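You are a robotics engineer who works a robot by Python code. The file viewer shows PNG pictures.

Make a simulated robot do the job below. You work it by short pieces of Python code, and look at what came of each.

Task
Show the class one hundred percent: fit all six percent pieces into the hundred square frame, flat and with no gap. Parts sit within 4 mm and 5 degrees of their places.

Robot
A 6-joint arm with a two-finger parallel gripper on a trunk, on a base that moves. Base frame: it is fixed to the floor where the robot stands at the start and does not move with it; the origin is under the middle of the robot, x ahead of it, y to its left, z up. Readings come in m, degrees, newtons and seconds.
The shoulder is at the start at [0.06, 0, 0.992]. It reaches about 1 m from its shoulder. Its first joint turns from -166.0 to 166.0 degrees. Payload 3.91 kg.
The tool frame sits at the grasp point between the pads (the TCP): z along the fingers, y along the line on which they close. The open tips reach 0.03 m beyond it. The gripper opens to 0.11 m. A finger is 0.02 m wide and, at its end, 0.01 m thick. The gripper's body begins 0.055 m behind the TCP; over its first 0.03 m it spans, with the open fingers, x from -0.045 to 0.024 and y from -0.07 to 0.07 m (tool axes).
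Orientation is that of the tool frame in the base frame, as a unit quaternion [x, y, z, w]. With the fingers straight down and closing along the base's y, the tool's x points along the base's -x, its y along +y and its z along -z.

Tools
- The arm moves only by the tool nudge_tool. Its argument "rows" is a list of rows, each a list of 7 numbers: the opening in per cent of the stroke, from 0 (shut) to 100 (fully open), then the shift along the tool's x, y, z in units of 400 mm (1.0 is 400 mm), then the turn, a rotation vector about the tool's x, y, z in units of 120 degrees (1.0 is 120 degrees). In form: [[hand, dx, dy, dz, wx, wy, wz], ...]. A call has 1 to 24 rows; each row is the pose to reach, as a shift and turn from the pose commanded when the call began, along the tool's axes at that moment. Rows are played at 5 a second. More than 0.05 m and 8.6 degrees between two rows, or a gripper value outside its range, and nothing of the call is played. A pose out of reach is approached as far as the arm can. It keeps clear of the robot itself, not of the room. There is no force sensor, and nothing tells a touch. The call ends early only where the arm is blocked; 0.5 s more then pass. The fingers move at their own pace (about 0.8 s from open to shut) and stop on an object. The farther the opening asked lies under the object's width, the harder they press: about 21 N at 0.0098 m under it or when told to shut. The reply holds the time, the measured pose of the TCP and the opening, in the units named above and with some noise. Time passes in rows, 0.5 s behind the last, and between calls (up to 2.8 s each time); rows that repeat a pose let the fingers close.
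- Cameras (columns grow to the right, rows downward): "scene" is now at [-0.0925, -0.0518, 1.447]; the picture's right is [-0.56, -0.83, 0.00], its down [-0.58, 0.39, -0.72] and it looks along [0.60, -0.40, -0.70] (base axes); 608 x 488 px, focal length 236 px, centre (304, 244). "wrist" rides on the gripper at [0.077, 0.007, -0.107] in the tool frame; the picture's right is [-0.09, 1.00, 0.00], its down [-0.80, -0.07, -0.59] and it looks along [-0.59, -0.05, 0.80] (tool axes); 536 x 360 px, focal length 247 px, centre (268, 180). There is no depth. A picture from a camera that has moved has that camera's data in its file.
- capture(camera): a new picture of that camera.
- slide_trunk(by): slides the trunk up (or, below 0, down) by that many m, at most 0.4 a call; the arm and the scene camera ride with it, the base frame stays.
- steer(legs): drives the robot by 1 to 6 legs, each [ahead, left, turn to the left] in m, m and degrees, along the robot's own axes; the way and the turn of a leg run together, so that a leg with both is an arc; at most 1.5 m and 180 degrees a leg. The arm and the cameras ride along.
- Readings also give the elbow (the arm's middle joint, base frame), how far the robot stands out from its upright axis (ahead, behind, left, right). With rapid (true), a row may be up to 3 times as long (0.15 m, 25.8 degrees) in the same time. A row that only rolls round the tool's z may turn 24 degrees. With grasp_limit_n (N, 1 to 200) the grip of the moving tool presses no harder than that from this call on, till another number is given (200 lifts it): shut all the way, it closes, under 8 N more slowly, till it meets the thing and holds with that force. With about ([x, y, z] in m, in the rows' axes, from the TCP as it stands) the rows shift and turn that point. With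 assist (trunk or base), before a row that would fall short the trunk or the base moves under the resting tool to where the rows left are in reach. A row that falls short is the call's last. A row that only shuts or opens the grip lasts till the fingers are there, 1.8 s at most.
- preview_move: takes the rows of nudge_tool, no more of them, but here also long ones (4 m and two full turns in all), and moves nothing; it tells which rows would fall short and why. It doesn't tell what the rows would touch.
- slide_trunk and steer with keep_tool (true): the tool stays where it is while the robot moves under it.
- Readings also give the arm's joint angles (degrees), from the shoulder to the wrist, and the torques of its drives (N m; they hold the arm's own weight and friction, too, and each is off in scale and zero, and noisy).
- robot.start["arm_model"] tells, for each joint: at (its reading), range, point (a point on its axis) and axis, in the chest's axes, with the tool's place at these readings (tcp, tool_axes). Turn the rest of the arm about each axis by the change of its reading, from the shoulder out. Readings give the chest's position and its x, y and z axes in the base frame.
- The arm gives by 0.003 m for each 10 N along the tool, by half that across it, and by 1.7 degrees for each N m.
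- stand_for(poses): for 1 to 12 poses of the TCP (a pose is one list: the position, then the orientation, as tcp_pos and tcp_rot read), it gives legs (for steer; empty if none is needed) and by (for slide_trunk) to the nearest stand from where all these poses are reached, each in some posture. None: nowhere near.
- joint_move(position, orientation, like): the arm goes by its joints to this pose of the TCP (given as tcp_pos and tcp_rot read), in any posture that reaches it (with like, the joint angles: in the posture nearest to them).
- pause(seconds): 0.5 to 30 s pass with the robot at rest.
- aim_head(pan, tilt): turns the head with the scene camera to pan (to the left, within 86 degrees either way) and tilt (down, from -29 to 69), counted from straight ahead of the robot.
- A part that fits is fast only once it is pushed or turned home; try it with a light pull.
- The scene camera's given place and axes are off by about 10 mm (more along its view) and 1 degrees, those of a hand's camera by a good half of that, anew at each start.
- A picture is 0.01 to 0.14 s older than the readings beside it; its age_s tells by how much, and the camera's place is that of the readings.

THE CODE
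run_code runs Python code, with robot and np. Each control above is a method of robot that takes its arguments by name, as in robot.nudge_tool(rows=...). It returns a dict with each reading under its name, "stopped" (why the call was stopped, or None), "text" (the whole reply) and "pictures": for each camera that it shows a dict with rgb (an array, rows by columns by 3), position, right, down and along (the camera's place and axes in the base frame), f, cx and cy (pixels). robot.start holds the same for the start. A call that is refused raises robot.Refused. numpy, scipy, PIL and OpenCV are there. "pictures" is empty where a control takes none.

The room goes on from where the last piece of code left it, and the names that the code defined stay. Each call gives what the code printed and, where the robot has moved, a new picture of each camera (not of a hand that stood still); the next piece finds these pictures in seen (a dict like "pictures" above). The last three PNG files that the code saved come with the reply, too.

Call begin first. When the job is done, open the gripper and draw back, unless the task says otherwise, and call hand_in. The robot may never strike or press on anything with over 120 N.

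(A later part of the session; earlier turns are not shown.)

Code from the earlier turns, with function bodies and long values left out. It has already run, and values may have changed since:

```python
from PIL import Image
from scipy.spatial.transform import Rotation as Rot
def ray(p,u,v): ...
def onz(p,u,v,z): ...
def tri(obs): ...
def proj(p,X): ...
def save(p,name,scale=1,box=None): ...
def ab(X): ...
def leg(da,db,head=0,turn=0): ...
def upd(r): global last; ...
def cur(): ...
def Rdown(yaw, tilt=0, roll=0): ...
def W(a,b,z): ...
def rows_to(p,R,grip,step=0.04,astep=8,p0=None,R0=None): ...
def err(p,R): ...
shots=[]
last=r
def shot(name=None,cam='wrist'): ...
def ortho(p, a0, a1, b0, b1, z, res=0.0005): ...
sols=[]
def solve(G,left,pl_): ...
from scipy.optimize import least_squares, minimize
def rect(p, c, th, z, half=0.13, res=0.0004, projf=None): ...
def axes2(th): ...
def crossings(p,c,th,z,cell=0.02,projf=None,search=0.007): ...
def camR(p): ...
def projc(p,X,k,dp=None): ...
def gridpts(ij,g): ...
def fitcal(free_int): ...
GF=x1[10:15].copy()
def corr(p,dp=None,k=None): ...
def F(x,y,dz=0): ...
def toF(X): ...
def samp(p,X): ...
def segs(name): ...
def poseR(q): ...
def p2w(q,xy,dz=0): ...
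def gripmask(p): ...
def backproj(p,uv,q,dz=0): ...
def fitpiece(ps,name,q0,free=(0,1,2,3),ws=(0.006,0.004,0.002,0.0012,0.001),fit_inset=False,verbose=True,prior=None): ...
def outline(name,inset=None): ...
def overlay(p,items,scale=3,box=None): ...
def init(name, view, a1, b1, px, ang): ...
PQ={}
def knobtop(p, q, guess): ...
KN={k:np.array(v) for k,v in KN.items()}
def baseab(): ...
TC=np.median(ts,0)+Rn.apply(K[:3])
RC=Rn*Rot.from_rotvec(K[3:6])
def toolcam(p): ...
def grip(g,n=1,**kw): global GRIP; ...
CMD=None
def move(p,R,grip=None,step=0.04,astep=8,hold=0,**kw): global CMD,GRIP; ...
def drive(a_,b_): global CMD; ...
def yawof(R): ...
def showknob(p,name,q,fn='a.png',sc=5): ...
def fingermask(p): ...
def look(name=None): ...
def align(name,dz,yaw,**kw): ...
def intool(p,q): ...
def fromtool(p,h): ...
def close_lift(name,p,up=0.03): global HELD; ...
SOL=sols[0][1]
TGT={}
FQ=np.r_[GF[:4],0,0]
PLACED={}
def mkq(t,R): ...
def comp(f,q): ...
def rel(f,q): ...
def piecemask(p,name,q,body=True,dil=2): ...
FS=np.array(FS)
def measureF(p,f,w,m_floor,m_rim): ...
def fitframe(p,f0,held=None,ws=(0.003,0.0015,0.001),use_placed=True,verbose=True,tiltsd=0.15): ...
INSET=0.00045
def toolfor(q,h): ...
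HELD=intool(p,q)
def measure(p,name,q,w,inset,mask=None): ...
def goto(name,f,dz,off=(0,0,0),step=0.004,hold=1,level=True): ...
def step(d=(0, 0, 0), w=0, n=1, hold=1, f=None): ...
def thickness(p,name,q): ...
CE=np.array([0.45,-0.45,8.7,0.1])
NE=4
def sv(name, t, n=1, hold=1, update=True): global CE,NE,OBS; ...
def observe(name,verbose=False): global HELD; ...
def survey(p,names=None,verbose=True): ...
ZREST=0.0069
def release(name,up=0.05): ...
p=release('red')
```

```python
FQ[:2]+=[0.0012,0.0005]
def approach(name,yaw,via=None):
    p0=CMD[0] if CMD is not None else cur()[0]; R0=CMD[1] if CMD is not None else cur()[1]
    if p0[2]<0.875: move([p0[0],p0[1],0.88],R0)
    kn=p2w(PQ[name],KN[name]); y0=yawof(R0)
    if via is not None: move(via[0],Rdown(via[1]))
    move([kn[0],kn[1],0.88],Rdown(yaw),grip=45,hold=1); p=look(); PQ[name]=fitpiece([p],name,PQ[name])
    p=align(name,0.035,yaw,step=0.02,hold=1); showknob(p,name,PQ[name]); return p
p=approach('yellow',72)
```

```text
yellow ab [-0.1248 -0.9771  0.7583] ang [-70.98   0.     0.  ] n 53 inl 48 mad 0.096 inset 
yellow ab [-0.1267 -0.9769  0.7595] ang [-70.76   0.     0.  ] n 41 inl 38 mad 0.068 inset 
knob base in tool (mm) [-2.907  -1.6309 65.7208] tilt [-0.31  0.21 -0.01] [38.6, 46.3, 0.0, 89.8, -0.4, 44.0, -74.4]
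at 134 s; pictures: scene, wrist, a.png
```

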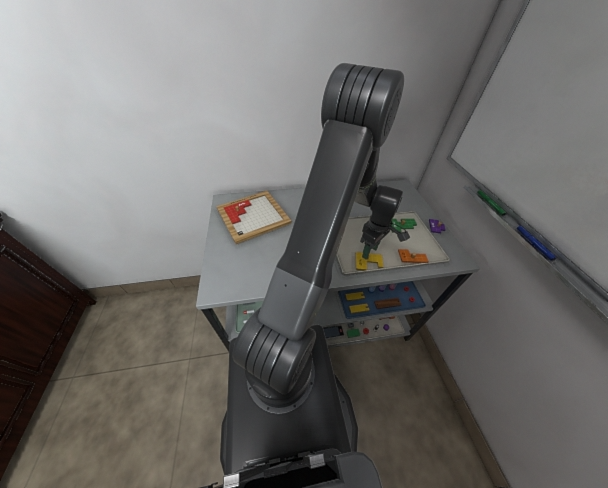

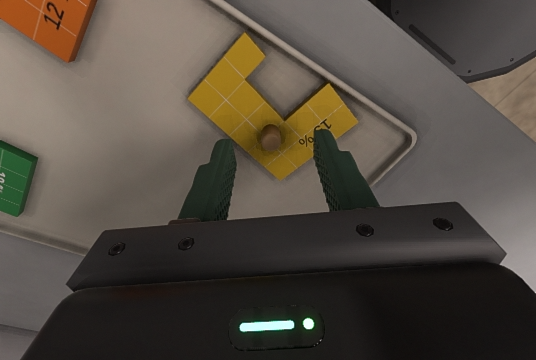

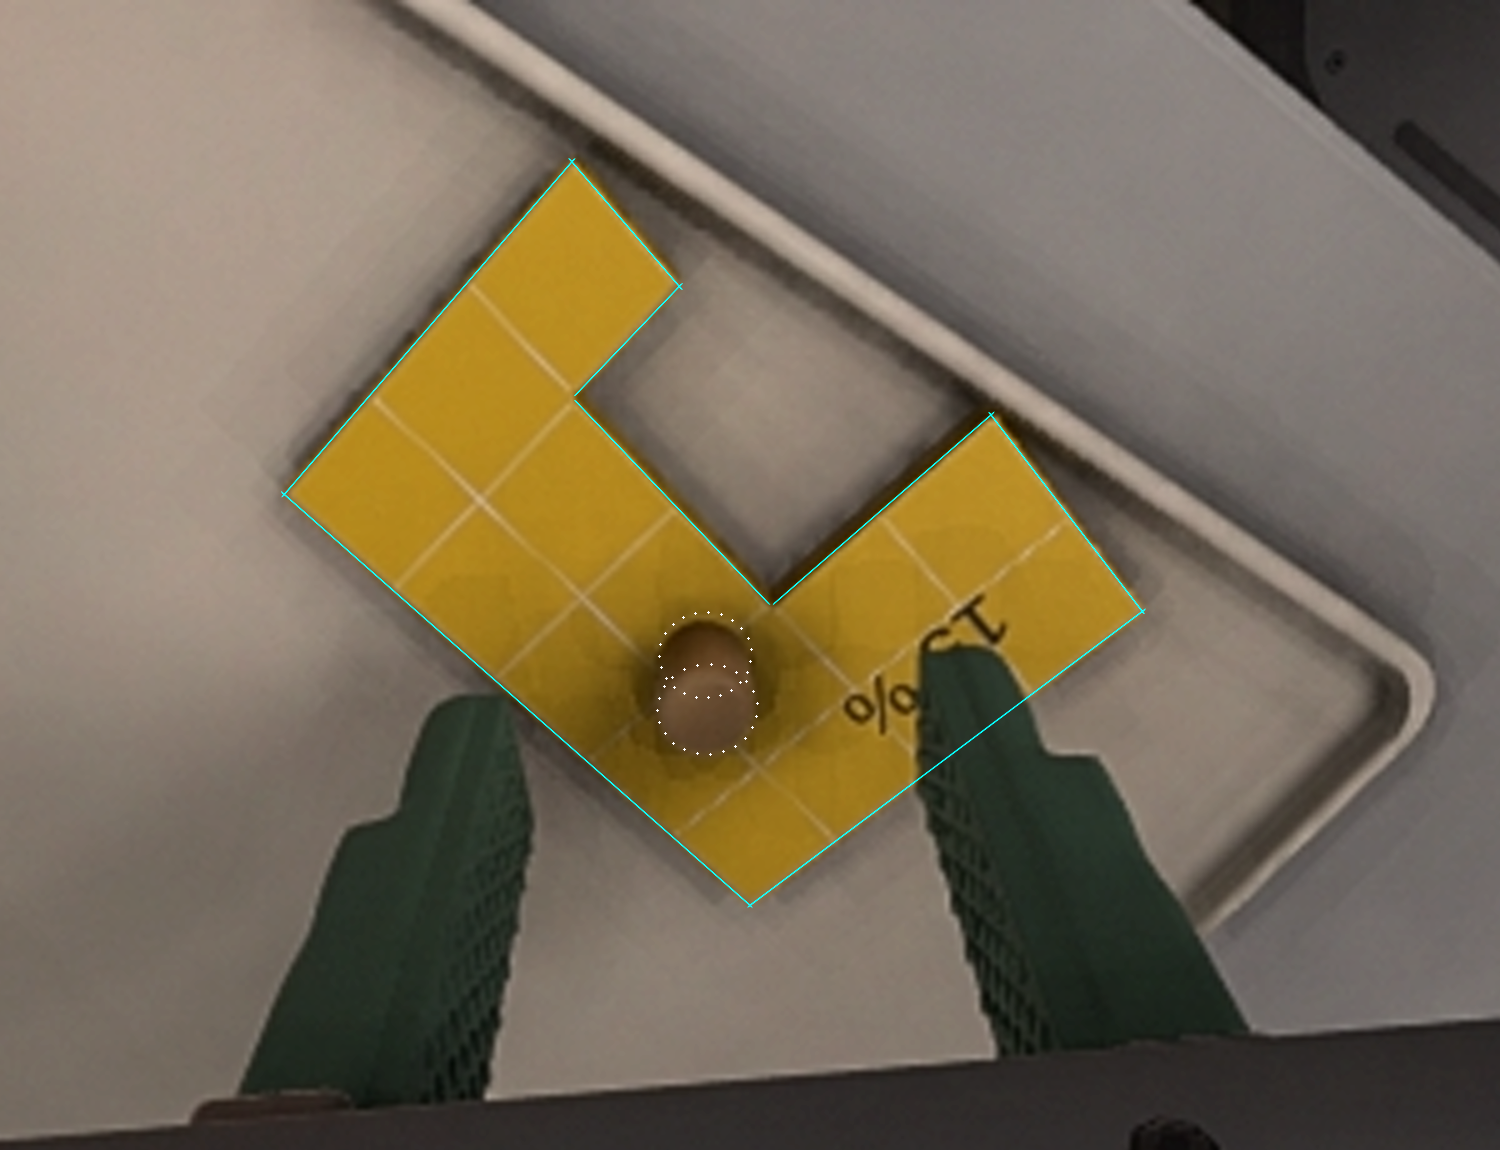

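```python
p=align('yellow',0.011,72,step=0.01,hold=1)
p=align('yellow',0.003,72,step=0.004,hold=1)
kn=p2w(PQ['yellow'],KN['yellow']); d=p['tR'].inv().apply(kn-p['tp'])
if np.hypot(d[0],d[1])<0.0025 and d[2]<0.0385:
    p=close_lift('yellow',p)
    p['lines_only']=True; q=fitpiece([p],'yellow',fromtool(p,HELD),free=range(6),ws=(0.002,0.001,0.001)); print(intool(p,q)[0]*1000)
```

```text
yellow ab [-0.1267 -0.9774  0.7579] ang [-70.85   0.     0.  ] n 42 inl 38 mad 0.092 inset 
knob base in tool (mm) [ 0.606   0.7142 45.2106] tilt [-0.07 -0.22 -0.01] [38.5, 48.7, 0.0, 89.8, -0.1, 41.2, -74.4]
yellow ab [-0.1263 -0.9778  0.7599] ang [-70.88   0.     0.  ] n 39 inl 36 mad 0.062 inset 
knob base in tool (mm) [ 0.1312 -0.0076 35.814 ] tilt [ 0.48  0.1  -0.13] [38.7, 49.8, 0.0, 89.5, 0.6, 40.7, -75.2]
width 0.0126
yellow ab [-0.1267 -0.9783  0.759 ] ang [-70.75  -0.27   0.67] n 31 inl 30 mad 0.087 inset 
[ 6.3006  2.0619 36.5211]
width 0.0126
yellow ab [-0.1269 -0.9781  0.7881] ang [-70.63   0.01   0.59] n 31 inl 28 mad 0.062 inset 
[ 6.2925  2.0508 36.4787]
yellow ab [-0.1269 -0.9781  0.7882] ang [-70.84  -0.38  -0.06] n 18 inl 17 mad 0.017 inset 
[ 6.3252  2.068  36.3612]
at 140 s; pictures: scene, wrist, a.png
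```

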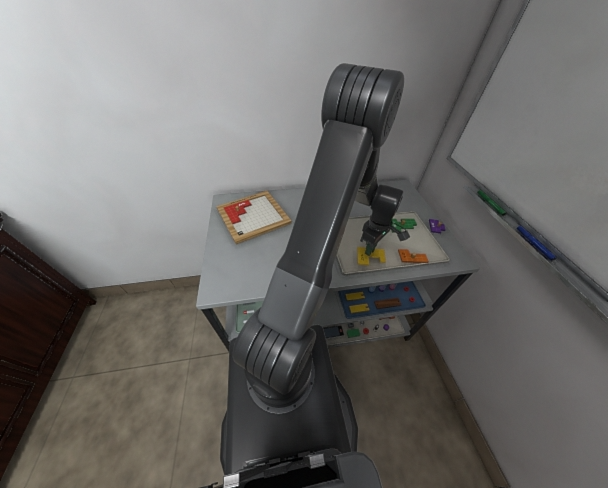

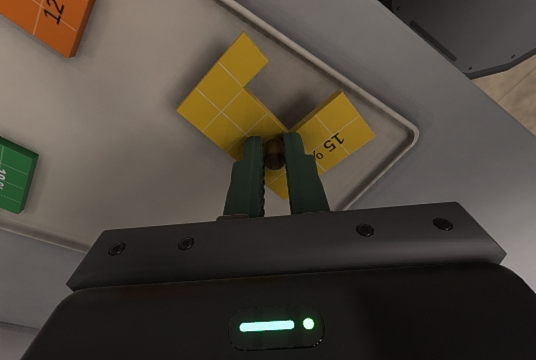

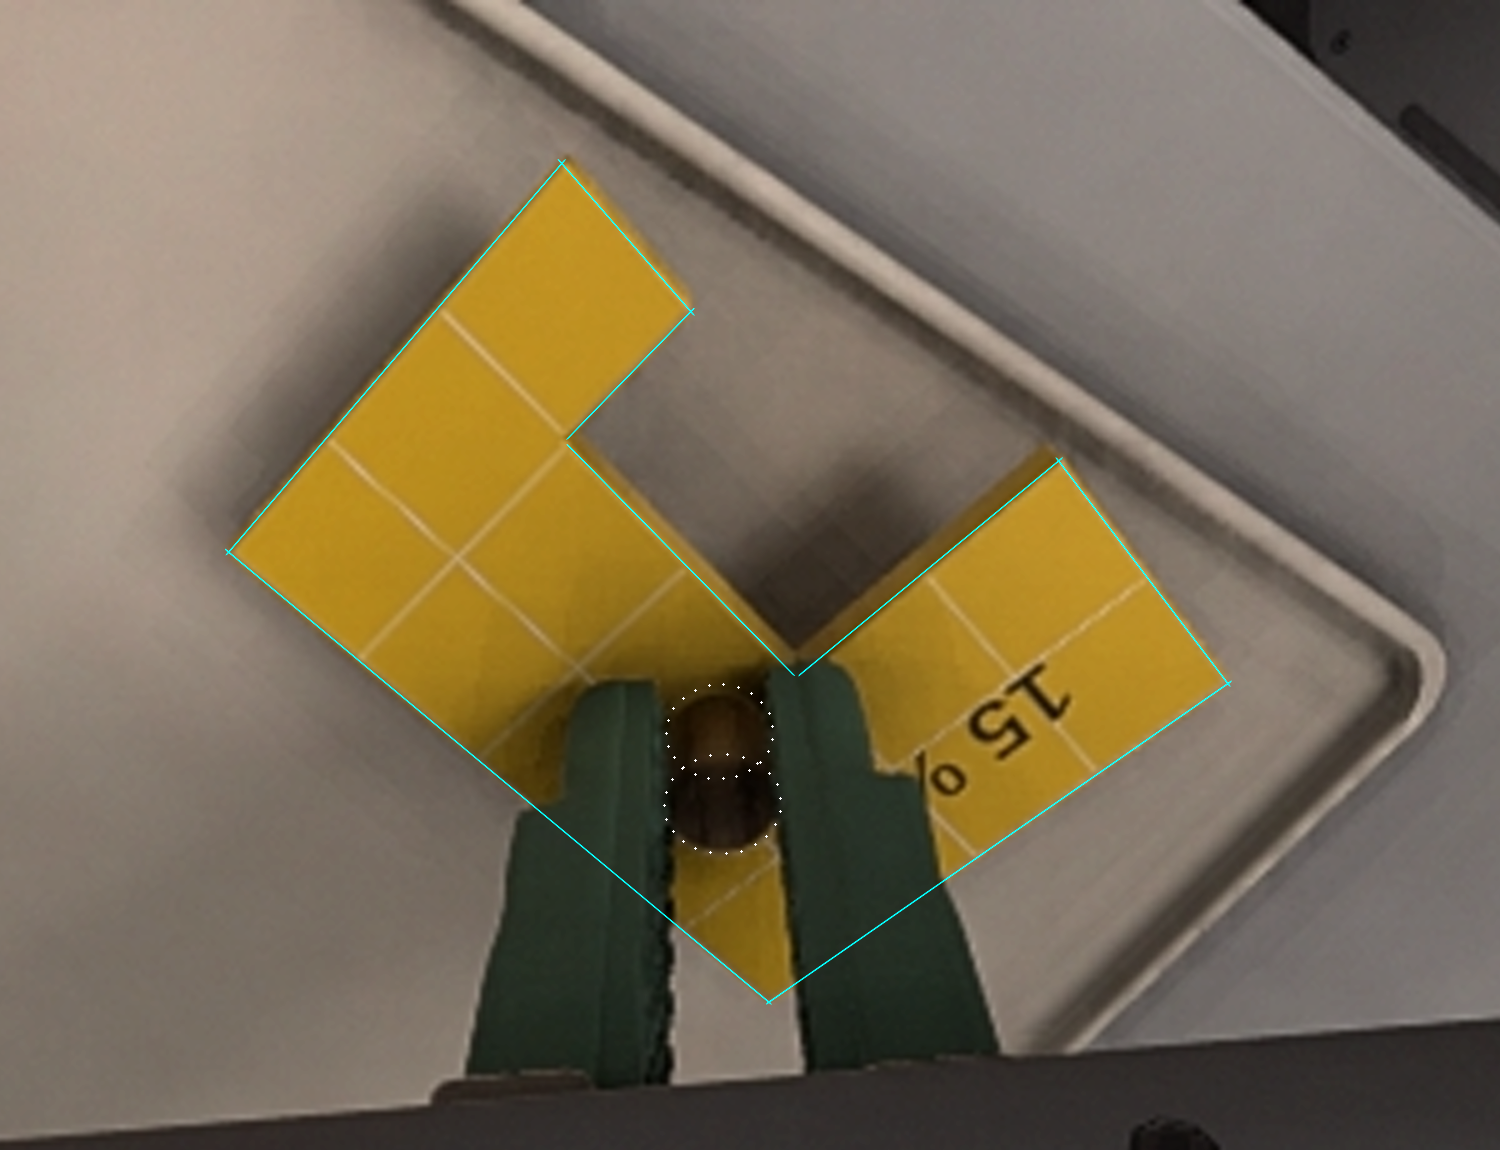

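```python
HELD=intool(p,q)
def carry(name,off=(0,0,0)):
    global CE,NE,OBS
    p0,R0=CMD if CMD is not None else cur()
    if p0[2]<0.865: move([p0[0],p0[1],0.87],R0,step=0.02)
    tq=comp(FQ,TGT[name]); tp,tR=toolfor(tq,HELD); print('place yaw',yawof(tR))
    move(tp+[0,0,0.06],Rdown(yawof(tR)),step=0.03,hold=1); print(last['joint angles'])
    p=look(); f=fitframe(p,FQ,(name,fromtool(p,HELD)),ws=(0.005,0.003,0.0015,0.001)); FQ[:4]=f[:4]
    p,q,f,e=observe(name,True)
    goto(name,f,0.013,off,step=0.012); OBS=observe(name,True)
    CE=OBS[3][:4]*[1000,1000,1000,1]; NE=1
def view(name,box=(100,0,460,230),sc=4):
    p,q,f,e=OBS; Image.fromarray((overlay(p,[(name,comp(f,TGT[name]),(0,255,255))],sc,box)*1.15).clip(0,255).astype(np.uint8)).save('a.png')
carry('yellow',(-0.4,-1,0))
for z in (11,10,9): e=sv('yellow',(-0.4,-1,z,0))
view('yellow')
```

```text
place yaw 19.513273572628353
[-5.8, 70.2, 0.0, 30.1, 0.0, 79.5, 21.8]
frame [ 1.46  1.04 -1.37 -0.   -0.06  0.03] {0: (52, 0.0, 0.02), 1: (14, 0.15, 0.21), 2: (20, -0.03, 0.04), 3: (22, 0.08, 0.1)}
yellow ab [ 0.2634 -0.597   0.8269] ang [-122.78   -0.44    0.15] n 18 inl 17 mad 0.015 inset 
frame [ 1.46  1.04 -1.38 -0.   -0.05  0.01] {0: (52, 0.0, 0.02), 1: (14, 0.14, 0.2), 2: (20, -0.03, 0.04), 3: (22, 0.08, 0.1)}
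err [-2.23 -1.21 60.17  0.52 -0.4  -0.09] held [ 6.28  2.08 36.38] slip 0.07 tq -42.53 -5.91
yellow ab [ 0.2646 -0.597   0.783 ] ang [-123.33   -0.36    0.16] n 18 inl 17 mad 0.018 inset 
frame [ 0.67  1.66 -0.11 -0.03  0.07  0.02] {0: (39, -0.01, 0.04), 1: (11, -0.04, 0.15), 2: (29, -0.02, 0.05), 3: (22, 0.08, 0.09)}
err [-0.95 -0.08 14.96  0.   -0.44 -0.11] held [ 6.28  2.08 36.38] slip 0.04 tq -42.71 -5.93
[-0.4 -1.  11.   0. ] err [ 0.23 -0.74  9.85 -0.03 -0.54 -0.09] held [ 6.28  2.08 36.38] slip 0.04 tq -43.0 -5.88
[-0.4 -1.  10.   0. ] err [-0.1  -0.75  9.9   0.   -0.47 -0.1 ] held [ 6.29  2.08 36.36] slip 0.05 tq -42.13 -5.75
[-0.4 -1.   9.   0. ] err [-0.48 -0.68  8.73 -0.   -0.5  -0.08] held [ 6.28  2.08 36.38] slip 0.03 tq -42.5 -5.87
at 149 s; pictures: scene, wrist, a.png
```

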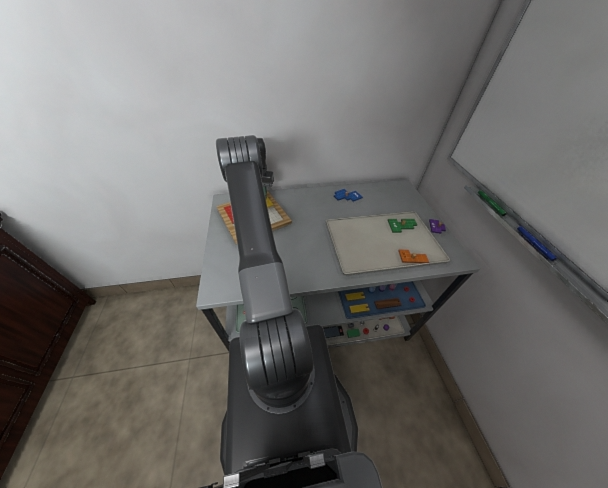

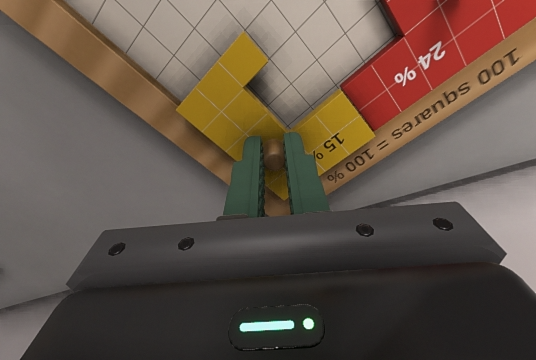

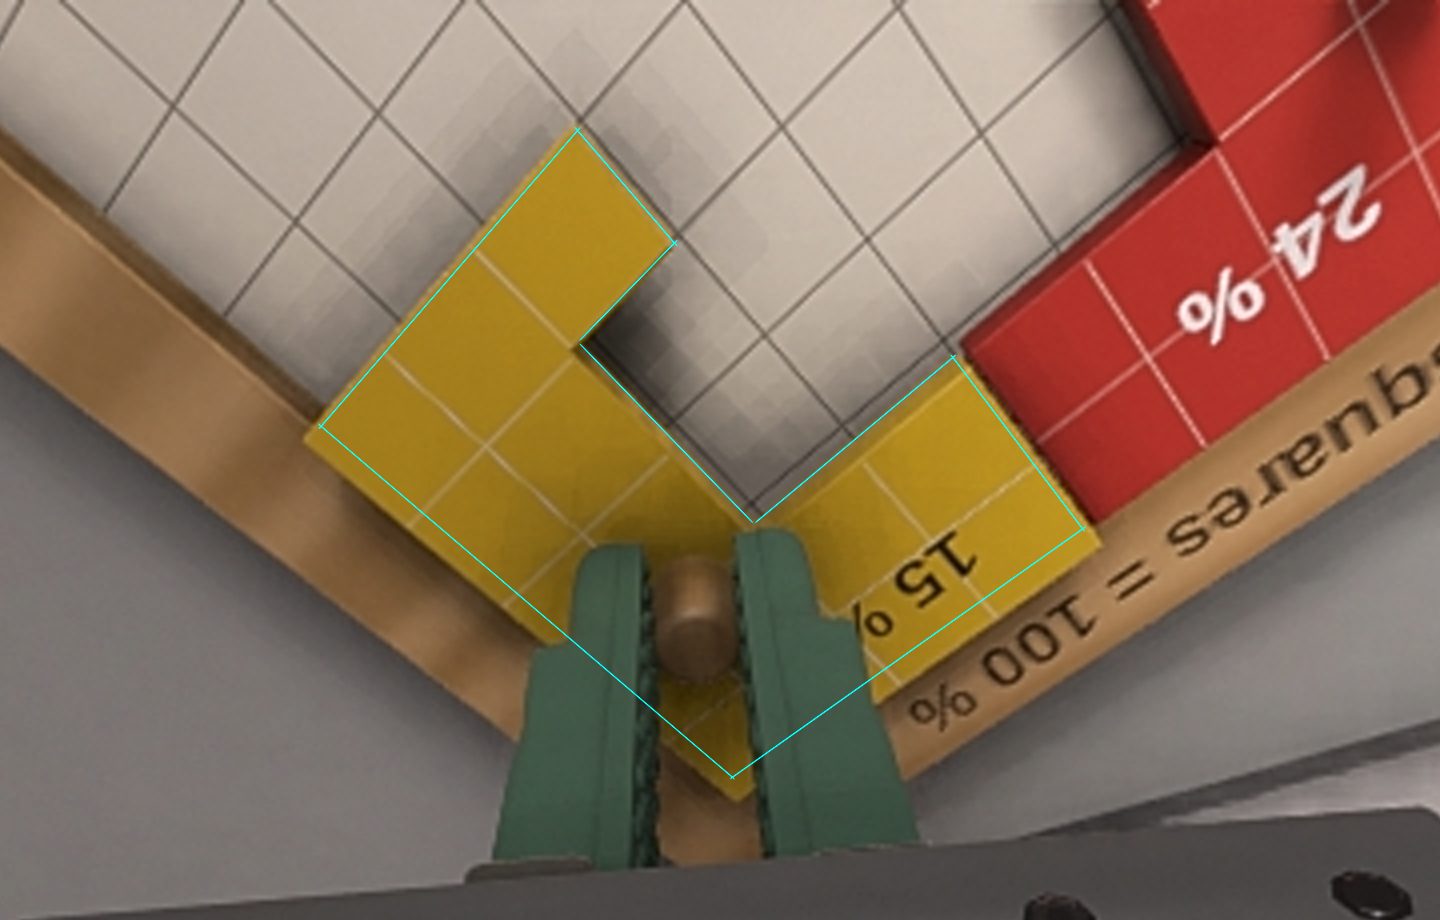

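```python
def descend(name,off,zs=(7.0,5.0,3.2,1.6)):
    for z in zs:
        e=sv(name,(off[0],off[1],z,off[2]),update=False)
        if e[2]>z+1.6: print('seems to hang'); return False
        global CE
        CE[[0,1,3]]+=(e-CE)[[0,1,3]]*0.25
    return True
if descend('yellow',(-0.4,-1,0)):
    e=sv('yellow',(0.7,0.6,1.2,0),n=2)
    e=sv('yellow',(0.7,0.6,0.6,0))
    e=sv('yellow',(0.7,0.6,-0.2,0),update=False)
view('yellow')
```

```text
[-0.4 -1.   7.   0. ] err [ 0.09 -1.22  7.57 -0.02 -0.52 -0.08] held [ 6.29  2.08 36.36] slip 0.03 tq -41.78 -5.68
[-0.4 -1.   5.   0. ] err [-0.28 -0.06  4.67  0.   -0.44 -0.13] held [ 6.28  2.08 36.38] slip 0.03 tq -42.56 -5.81
[-0.4 -1.   3.2  0. ] err [ 0.5  -0.58  2.56 -0.03 -0.54 -0.04] held [ 6.28  2.08 36.38] slip 0.05 tq -42.43 -5.85
[-0.4 -1.   1.6  0. ] err [ 0.17 -0.53  1.52 -0.02 -0.51 -0.07] held [ 6.29  2.08 36.37] slip 0.02 tq -42.58 -5.99
[0.7 0.6 1.2 0. ] err [ 1.09  0.75  0.42 -0.09 -0.67  0.25] held [ 6.3   2.1  36.39] slip 0.29 tq -42.8 -5.98
[0.7 0.6 0.6 0. ] err [ 1.09  0.75  0.42 -0.08 -0.65  0.27] held [ 6.3  2.1 36.4] slip 0.01 tq -43.06 -6.05
[ 0.7  0.6 -0.2  0. ] err [ 1.1   0.59  0.4  -0.08 -0.59  0.31] held [ 6.3   2.11 36.42] slip 0.04 tq -40.69 -5.59
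at 153 s; pictures: scene, wrist, a.png
```

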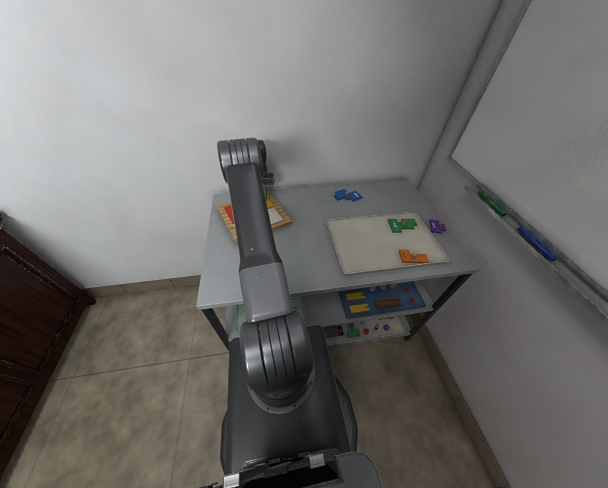

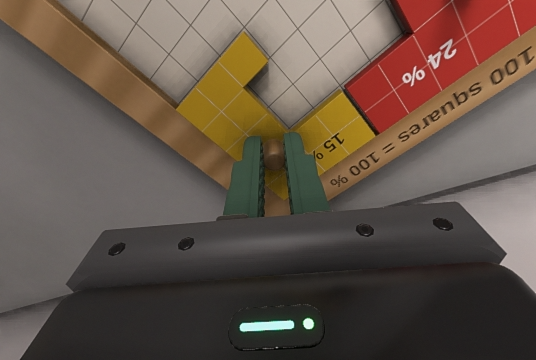

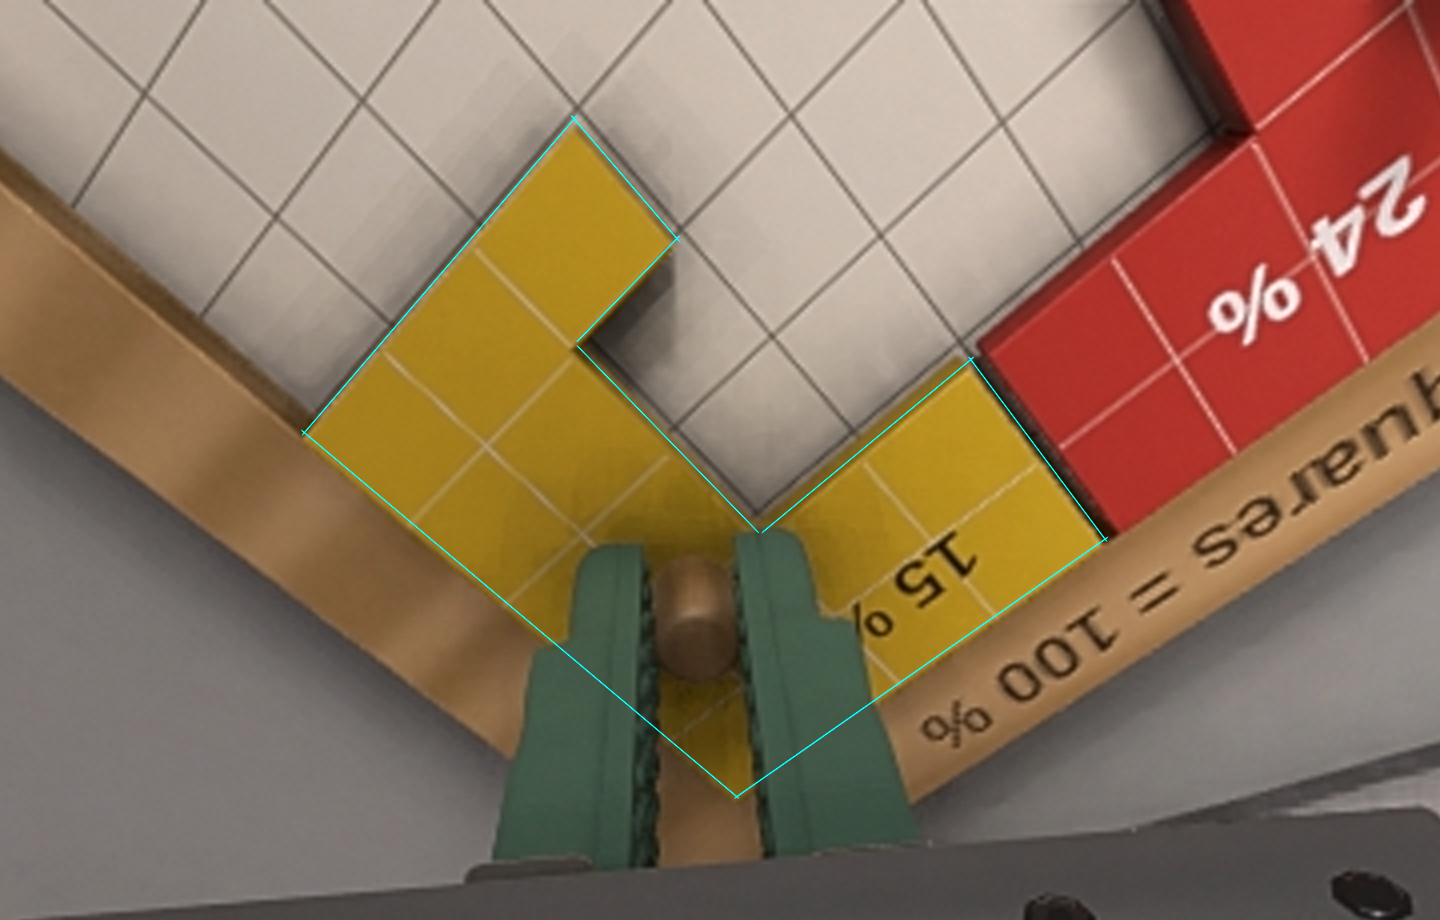

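```python
p=release('yellow')
move(W(0.1,-0.8,0.89),Rdown(50))
drive(-0.53,-0.78)
p=approach('green',70)
```

```text
frame [ 1.42  0.76 -1.35 -0.01 -0.03  0.07] {0: (37, 0.02, 0.03), 1: (10, -0.05, 0.13), 2: (21, 0.02, 0.04), 3: (40, 0.03, 0.13)}
yellow 17 free [1.11 0.53 0.03 0.04 0.08 0.02] flat [1.11 0.54 0.02]
frame [ 0.41  0.03 -0.85  0.05 -0.02  0.03] {0: (31, 0.02, 0.04), 1: (19, 0.26, 0.26), 2: (32, 0.02, 0.04), 3: (51, 0.01, 0.11)}
red 20 free [-1.21  0.96 -0.3   0.02  0.11 -0.25] flat [-1.15  0.89  0.07]
yellow 33 free [ 1.14  0.64 -0.92  0.24  0.72  0.39] flat [0.93 0.44 0.06]
base [-0.5256 -0.7794  0.    ] [0.0165, -0.9399, 36.1]
green ab [ 0.0419 -1.1884  0.7589] ang [-61.99   0.     0.  ] n 63 inl 57 mad 0.056 inset 
green ab [ 0.0431 -1.1881  0.759 ] ang [-61.92   0.     0.  ] n 49 inl 47 mad 0.061 inset 
knob base in tool (mm) [-1.0661  0.2048 68.0511] tilt [ 0.05 -0.28 -0.31] [34.9, 61.2, 0.0, 56.1, 0.0, 62.5, -68.4]
at 165 s; pictures: scene, wrist, a.png
```

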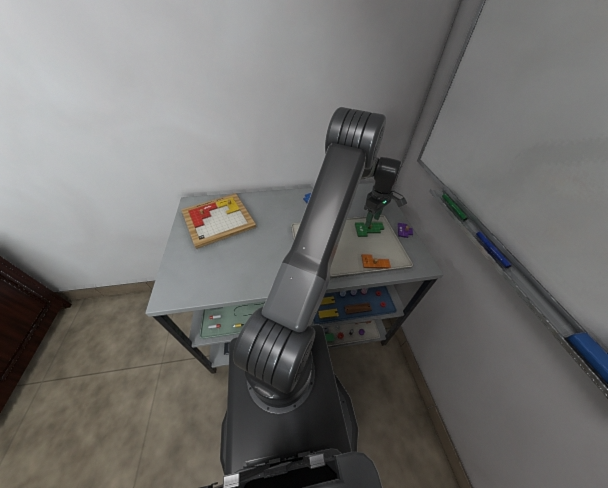

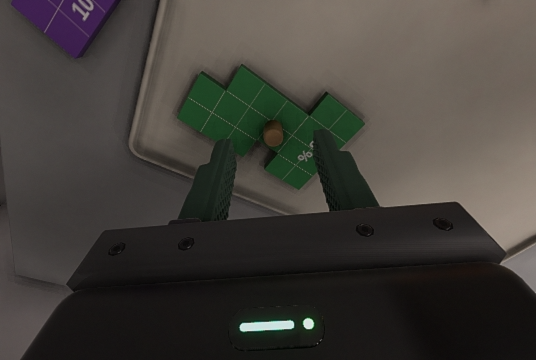

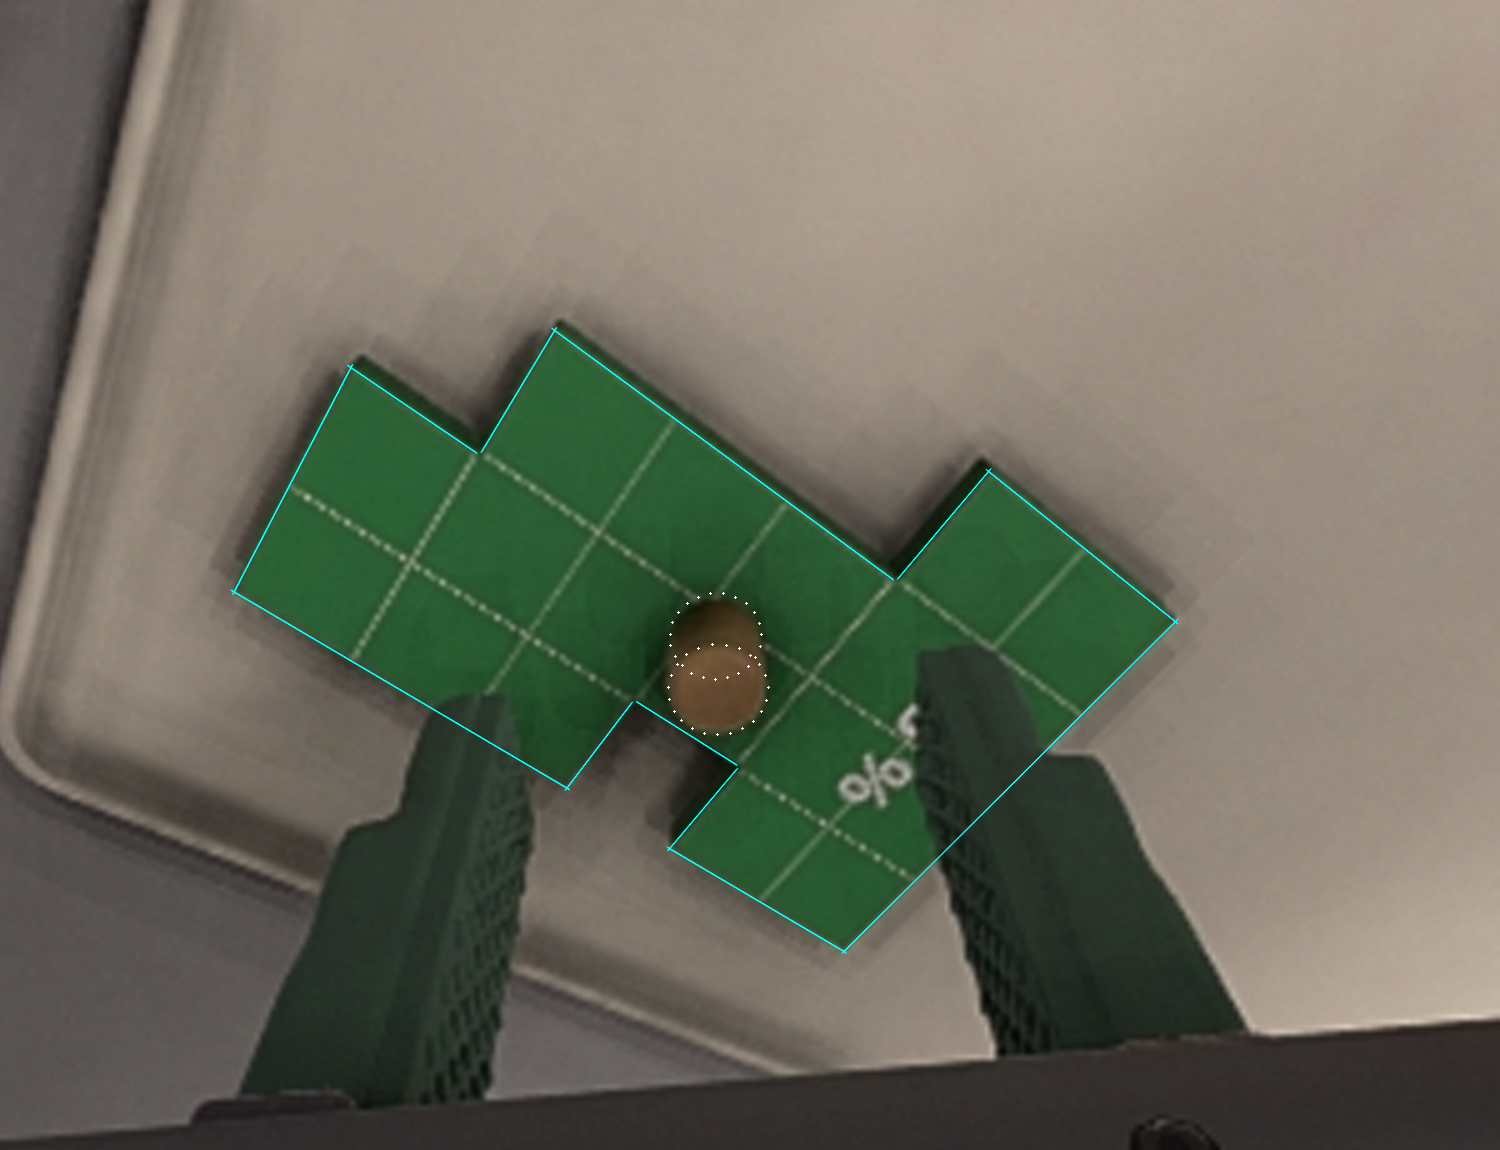

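```python
def setplaced(k,x,y,w): PLACED[k]=TGT[k]+np.array([x/1000,y/1000,0,w,0,0])
setplaced('red',-1.2,0.68,0.02); setplaced('yellow',1.06,0.52,0.03)
def pick(name,yaw):
    global HELD
    p=align(name,0.011,yaw,step=0.01,hold=1)
    p=align(name,0.003,yaw,step=0.004,hold=1)
    kn=p2w(PQ[name],KN[name]); d=p['tR'].inv().apply(kn-p['tp'])
    if not(np.hypot(d[0],d[1])<0.0025 and d[2]<0.0385): raise RuntimeError('not aligned')
    p=close_lift(name,p)
    p['lines_only']=True; q=fitpiece([p],name,fromtool(p,HELD),free=range(6),ws=(0.002,0.001,0.001)); HELD=intool(p,q); print(HELD[0]*1000)
    return p
p=pick('green',70)
carry('green',(0,0.5,0))
for z in (11,10,9): e=sv('green',(0,0.5,z,0))
view('green')
```

```text
green ab [ 0.0417 -1.1887  0.7595] ang [-61.94   0.     0.  ] n 45 inl 42 mad 0.087 inset 
knob base in tool (mm) [ 0.5597 -0.4789 44.5177] tilt [0.03 0.09 0.26] [34.7, 63.1, 0.0, 56.3, 0.1, 60.5, -68.8]
green ab [ 0.0422 -1.188   0.7591] ang [-62.01   0.     0.  ] n 41 inl 38 mad 0.093 inset 
knob base in tool (mm) [-0.3422  1.0972 36.0322] tilt [ 0.08  0.17 -0.31] [34.9, 64.1, 0.0, 55.9, 0.1, 60.1, -68.4]
width 0.0126
green ab [ 0.0428 -1.1891  0.7594] ang [-61.85  -0.48   0.27] n 40 inl 38 mad 0.063 inset 
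[-4.2344  0.6296 36.0235]
width 0.0126
green ab [ 0.0427 -1.1892  0.7899] ang [-61.98  -0.53  -0.15] n 40 inl 38 mad 0.077 inset 
[-4.1823  0.633  35.9049]
green ab [ 0.0428 -1.1891  0.7898] ang [-61.89   0.15  -0.58] n 22 inl 22 mad 0.022 inset 
[-4.3289  0.615  36.0115]
place yaw 8.2226265993287
[-20.8, 63.9, 0.0, 43.7, -0.2, 72.5, 48.4]
frame [-0.56 -0.8  -1.17 -0.14 -0.04  0.18] {0: (74, -0.07, 0.08), 1: (18, 0.05, 0.08), 2: (41, -0.09, 0.16), 3: (43, 0.02, 0.17)}
green ab [ 0.2047 -0.5796  0.8256] ang [-122.97   -0.73   -0.05] n 22 inl 22 mad 0.018 inset 
frame [-0.56 -0.8  -1.18 -0.14 -0.04  0.18] {0: (75, -0.07, 0.08), 1: (17, 0.03, 0.09), 2: (41, -0.05, 0.16), 3: (43, 0.01, 0.18)}
err [ 1.7   1.4  58.67  0.47 -0.45 -0.58] held [-4.38  0.63 36.03] slip 0.10 tq -40.01 -5.76
green ab [ 0.2034 -0.5755  0.7794] ang [-123.34   -0.2    -0.3 ] n 22 inl 22 mad 0.018 inset 
frame [-0.69  0.34 -1.05 -0.18 -0.04  0.2 ] {0: (68, -0.07, 0.09), 1: (24, 0.03, 0.18), 2: (29, -0.18, 0.2), 3: (45, 0.01, 0.14)}
err [-1.82  0.88 12.37  0.13  0.14 -0.5 ] held [-4.38  0.63 36.04] slip 0.01 tq -39.33 -5.58
[ 0.   0.5 11.   0. ] err [-0.52 -0.51 10.42 -0.36  0.03 -0.5 ] held [-4.38  0.63 36.05] slip 0.02 tq -40.66 -5.43
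[ 0.   0.5 10.   0. ] err [ 0.08  0.11 10.38 -0.37  0.03 -0.49] held [-4.38  0.63 36.05] slip 0.01 tq -39.67 -5.3
[0.  0.5 9.  0. ] err [ 0.08 -0.25  9.2   0.12 -0.01 -0.53] held [-4.38  0.63 36.04] slip 0.00 tq -39.43 -5.87
at 181 s; pictures: scene, wrist, a.png
```

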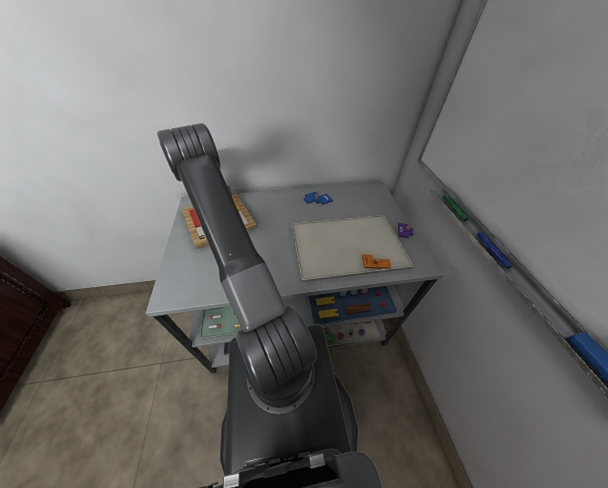

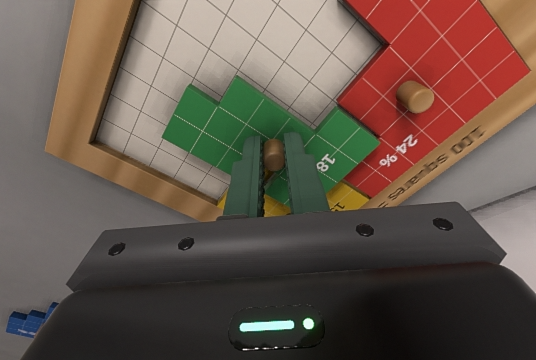

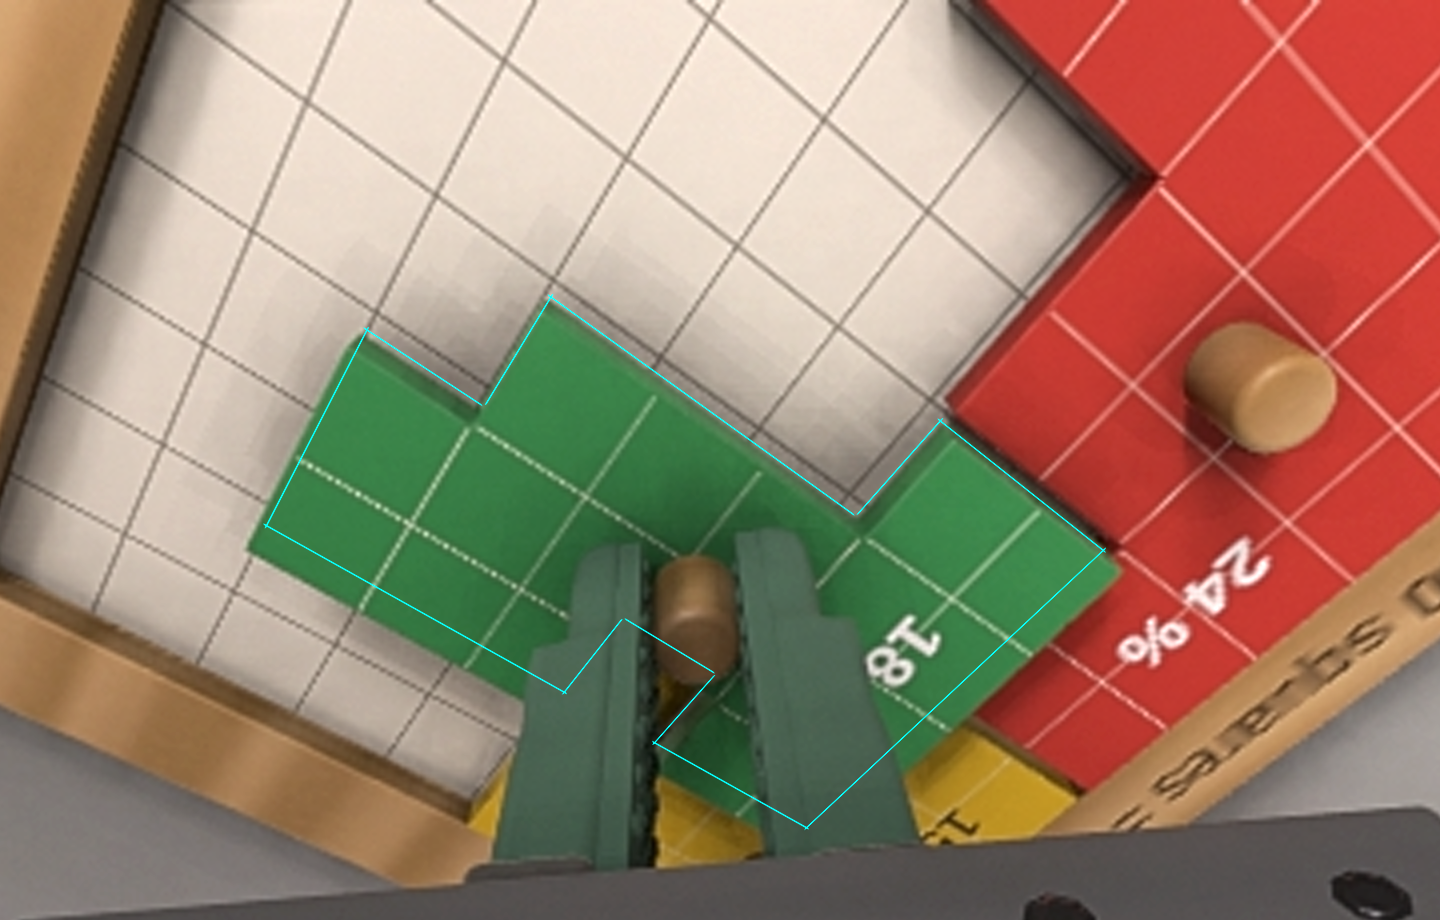

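```python
def recheck(p,held,names):
    f=fitframe(p,FQ,held,use_placed=False)
    if held: e=rel(f,held[1])-TGT[held[0]]; e[3]=(e[3]+180)%360-180; print('held err',(e*[1000,1000,1000,1,1,1]).round(2))
    out={}
    for k in names:
        pp=dict(p); pp['lines_only']=True; m=p['fmask'].copy()
        if held: m|=piecemask(p,*held).astype(np.uint8)
        for o in PLACED:
            if o!=k: m|=piecemask(p,o,comp(f,PLACED[o]),False).astype(np.uint8)
        pp['fmask']=m; n=len(measure(pp,k,comp(f,PLACED[k]),0.002,INSET))
        if n<8: print(k,'few',n); continue
        for fr in [(0,1,3),(0,1,2,3)][::-1]:
            q=rel(f,fitpiece([pp],k,comp(f,PLACED[k]),free=fr,ws=(0.002,0.001,0.001),verbose=False)); e=q-TGT[k]; e[3]=(e[3]+180)%360-180
            print(k,n,(e*[1000,1000,1000,1,1,1])[:4].round(2))
        out[k]=q
    return out
o=recheck(OBS[0],('green',OBS[1]),['red','yellow'])
```

```text
frame [-0.05 -0.08 -1.55  0.05  0.02  0.07] {0: (66, 0.01, 0.02), 1: (32, 0.39, 0.39), 2: (28, -0.03, 0.05)}
held err [ 0.29 -0.11  9.26 -0.08 -0.16 -0.4 ]
red 49 [-0.72  1.45 -0.19  0.01]
red 49 [-0.7   1.31  0.    0.02]
yellow few 1
at 181 s; pictures: none, as the robot has not moved
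```

```python
def prep(sh):
    pp=corr(sh); Rt=Rot.from_matrix(camR(pp))*RC.inv(); pp['tR']=Rt; pp['tp']=pp['position']-Rt.apply(TC); pp['fmask']=fingermask(pp); pp['lines_only']=True; return pp
for i,sh in enumerate(shots):
    if i>55: print(i,ab(sh['tcp']).round(3),round(yawof(Rot.from_quat(sh['q']))),sh['gw'])
```

```text
56 [ 0.219 -0.496  0.81 ] 165 0.0126
57 [ 0.217 -0.495  0.804] 165 0.0126
58 [ 0.217 -0.495  0.805] 165 0.0126
59 [ 0.218 -0.494  0.804] 165 0.0126
60 [ 0.219 -0.493  0.802] 165 0.0126
61 [ 0.219 -0.492  0.802] 165 0.0126
62 [ 0.218 -0.492  0.803] 164 0.0307
63 [ 0.217 -0.494  0.854] 164 0.0496
64 [-0.116 -0.975  0.88 ] 72 0.0496
65 [-0.122 -0.976  0.825] 72 0.0496
66 [-0.118 -0.976  0.804] 72 0.0496
67 [-0.118 -0.975  0.795] 72 0.0496
68 [-0.119 -0.976  0.795] 72 0.0126
69 [-0.12  -0.977  0.826] 72 0.0126
70 [ 0.268 -0.6    0.864] 20 0.0126
71 [ 0.268 -0.6    0.864] 20 0.0126
72 [ 0.269 -0.602  0.818] 19 0.0126
73 [ 0.27  -0.603  0.814] 19 0.0126
74 [ 0.27  -0.603  0.814] 19 0.0126
75 [ 0.27  -0.603  0.812] 19 0.0126
76 [ 0.269 -0.603  0.812] 19 0.0126
77 [ 0.271 -0.603  0.808] 20 0.0126
78 [ 0.27  -0.602  0.807] 19 0.0126
79 [ 0.269 -0.604  0.804] 19 0.0126
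80 [ 0.27  -0.603  0.804] 20 0.0126
81 [ 0.27  -0.603  0.804] 19 0.0126
82 [ 0.27  -0.603  0.804] 19 0.0126
83 [ 0.271 -0.605  0.803] 19 0.0308
84 [ 0.273 -0.605  0.854] 19 0.0496
85 [ 0.04  -1.19   0.877] 70 0.0496
86 [ 0.04  -1.192  0.828] 70 0.0496
87 [ 0.04  -1.191  0.804] 70 0.0496
88 [ 0.04  -1.192  0.796] 69 0.0496
89 [ 0.04  -1.193  0.796] 70 0.0126
90 [ 0.04  -1.192  0.825] 70 0.0126
91 [ 0.201 -0.578  0.863] 9 0.0126
92 [ 0.201 -0.578  0.863] 9 0.0126
93 [ 0.2   -0.575  0.816] 8 0.0126
94 [ 0.2   -0.575  0.813] 8 0.0126
95 [ 0.199 -0.576  0.815] 8 0.0126
96 [ 0.199 -0.577  0.812] 8 0.0126
at 181 s; pictures: none, as the robot has not moved
```

```python
def gather(idx,name):
    data=[]
    for i in idx:
        pp=prep(shots[i]); held=None
        if 70<=i<=82: held=('yellow',fromtool(pp,(np.array([6.28,2.08,36.38])/1000,HY)))
        if 91<=i<=96: held=('green',fromtool(pp,HELD))
        sv_=dict(PLACED)
        if i<83: PLACED.pop('yellow')
        f=fitframe(pp,FQ,held,use_placed=False,verbose=False); PLACED.update(sv_)
        m=pp['fmask'].copy()
        if held: m|=piecemask(pp,*held).astype(np.uint8)
        pp['fmask']=m; mm=measure(pp,name,comp(f,PLACED[name]),0.0015,INSET); data.append((i,pp,f,mm))
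    return data
pp=prep(shots[82]); HY=intool(pp,comp(FQ,PLACED['yellow']))[1]
data=gather([62,63,71,73,76,79,82,83,84,91,93,96],'red')
def jfit(data,name):
    def res(x,split=False):
        q=TGT[name]+np.r_[x[:3]/1000,x[3],0,0]; o=[]
        for i,pp,f,mm in data:
            xy=backproj(pp,mm[:,5:7],comp(f,q)); o.append(((xy-mm[:,:2]*(1+x[4]/100))*mm[:,2:4]).sum(1)*1000)
        return o if split else np.concatenate(o)
    so=least_squares(res,np.zeros(5),loss='cauchy',f_scale=0.1); print('x,y,z,yaw,scale%',so.x.round(3))
    for (i,pp,f,mm),r_ in zip(data,res(so.x,True)):
        nn=poseR(TGT[name]).apply(np.c_[mm[:,2:4],np.zeros(len(mm))]); hx=np.abs(nn[:,0])>.5
        print(i,len(mm),'x %.2f y %.2f mad %.2f'%(np.median((r_*nn[:,0])[hx]),np.median((r_*nn[:,1])[~hx]),np.median(np.abs(r_))))
jfit(data,'red')
for d in data: jf=[d]; 
```

```text
x,y,z,yaw,scale% [-0.635  0.69   1.017  0.032 -0.79 ]
62 28 x -0.01 y -0.01 mad 0.03
63 49 x -0.05 y 0.01 mad 0.04
71 23 x -0.06 y 0.01 mad 0.05
73 24 x 0.01 y 0.03 mad 0.04
76 24 x 0.01 y 0.03 mad 0.04
79 24 x 0.01 y 0.05 mad 0.05
82 20 x 0.03 y 0.03 mad 0.05
83 20 x 0.02 y 0.01 mad 0.04
84 20 x 0.06 y 0.03 mad 0.06
91 43 x -0.02 y -0.02 mad 0.06
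93 45 x 0.05 y -0.04 mad 0.07
96 49 x 0.05 y -0.04 mad 0.05
at 181 s; pictures: none, as the robot has not moved
```

```python
CELLF=GF[4]; CELL=CELLF*(1-0.0079); ZREST=THK=0.0079
old=dict(TGT)
for k,(qr,i0,j0) in SOL.items():
    c=np.argwhere(sols[0][0]==k[0]).mean(0)+.5
    TGT[k]=np.array([(c[1]-5)*CELL,(5-c[0])*CELL,ZREST,90*qr,0,0])
PLACED['red']=old['red']+np.array([-0.000635,0.00069,0.001017,0.03,0,0])
PLACED['yellow'][2]=ZREST; PLACED['yellow'][:2]-=0.0004
FS_all=FS.copy(); FS=FS[FS[:,5]!=1]
def perr(k):
    e=PLACED[k]-TGT[k]; e[3]=(e[3]+180)%360-180; return (e*[1000,1000,1000,1,1,1]).round(2)
for i in (83,84):
    o=recheck(prep(shots[i]),None,['red','yellow'])
    if i==83: ny=o['yellow']
PLACED['yellow']=ny; print(perr('red'),perr('yellow'))
OBS=observe('green',True); o=recheck(OBS[0],('green',OBS[1]),['red','yellow'])
```

```text
frame [ 1.46  0.69 -1.33  0.04  0.    0.11] {0: (35, 0.01, 0.02), 2: (21, -0.01, 0.02)}
red 20 [-1.06  1.2  -0.09  0.04]
red 20 [-1.03  1.15  0.02  0.03]
yellow 17 [ 1.25  0.49  0.21 -0.02]
yellow 17 [ 1.31  0.55  0.   -0.02]
frame [ 0.45 -0.11 -0.94  0.16  0.11 -0.04] {0: (31, 0.01, 0.03), 2: (32, -0.01, 0.03)}
red 20 [-1.03  1.25  0.01 -0.02]
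red 20 [-1.03  1.25  0.02 -0.02]
yellow 32 [ 1.27  0.58 -0.15 -0.04]
yellow 32 [ 1.24  0.54  0.   -0.04]
[-1.05  1.11  0.02  0.03  0.    0.  ] [ 1.31  0.55  0.   -0.02 -0.    0.  ]
green ab [ 0.203  -0.5782  0.777 ] ang [-123.38   -0.42   -0.09] n 21 inl 21 mad 0.017 inset 
frame [-0.02 -0.08 -1.6   0.05  0.01  0.02] {0: (66, -0.01, 0.02), 2: (28, -0.02, 0.03), 3: (48, -0.0, 0.04)}
err [-0.04 -0.47  9.42 -0.12 -0.3  -0.33] held [-3.73  0.67 34.9 ] slip 0.14 tq -39.43 -5.87
frame [-0.02 -0.09 -1.6   0.05  0.02  0.02] {0: (66, -0.0, 0.02), 2: (28, -0.01, 0.02)}
held err [-0.03 -0.47  9.43 -0.13 -0.31 -0.32]
red 49 [-1.05  1.09  0.06 -0.01]
red 49 [-1.05  1.12  0.02 -0.01]
yellow few 1
at 181 s; pictures: none, as the robot has not moved
```

```python
CE=CE+np.array([-0.12,-0.22,0.22,-0.24]); NE=2
for z in (9.8,9.2): e=sv('green',(0,0.55,z,0))
print(CE)
ok=descend('green',(0,0.55,0),zs=(7.2,5.4,3.4,1.6))
view('green')
```

```text
[0.   0.55 9.8  0.  ] err [-0.05 -0.47  9.44 -0.11 -0.31 -0.32] held [-3.73  0.67 34.9 ] slip 0.01 tq -39.79 -5.46
[0.   0.55 9.2  0.  ] err [-0.36  0.71  9.45 -0.11 -0.31 -0.32] held [-3.73  0.67 34.89] slip 0.00 tq -39.69 -5.48
[-0.0906  0.5897  9.2613 -0.0284]
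[0.   0.55 7.2  0.  ] err [-0.41  0.42  8.23 -0.11 -0.29 -0.32] held [-3.73  0.67 34.9 ] slip 0.01 tq -40.11 -5.76
[0.   0.55 5.4  0.  ] err [ 0.25  1.2   5.07 -0.12 -0.3  -0.3 ] held [-3.73  0.67 34.89] slip 0.01 tq -40.12 -5.62
[0.   0.55 3.4  0.  ] err [-0.55  1.42  2.74 -0.12 -0.31 -0.31] held [-3.73  0.67 34.9 ] slip 0.01 tq -40.48 -5.59
[0.   0.55 1.6  0.  ] err [ 0.23  0.63  0.58 -0.11 -0.29 -0.31] held [-3.73  0.67 34.9 ] slip 0.01 tq -40.24 -5.45
at 184 s; pictures: scene, wrist, a.png
```

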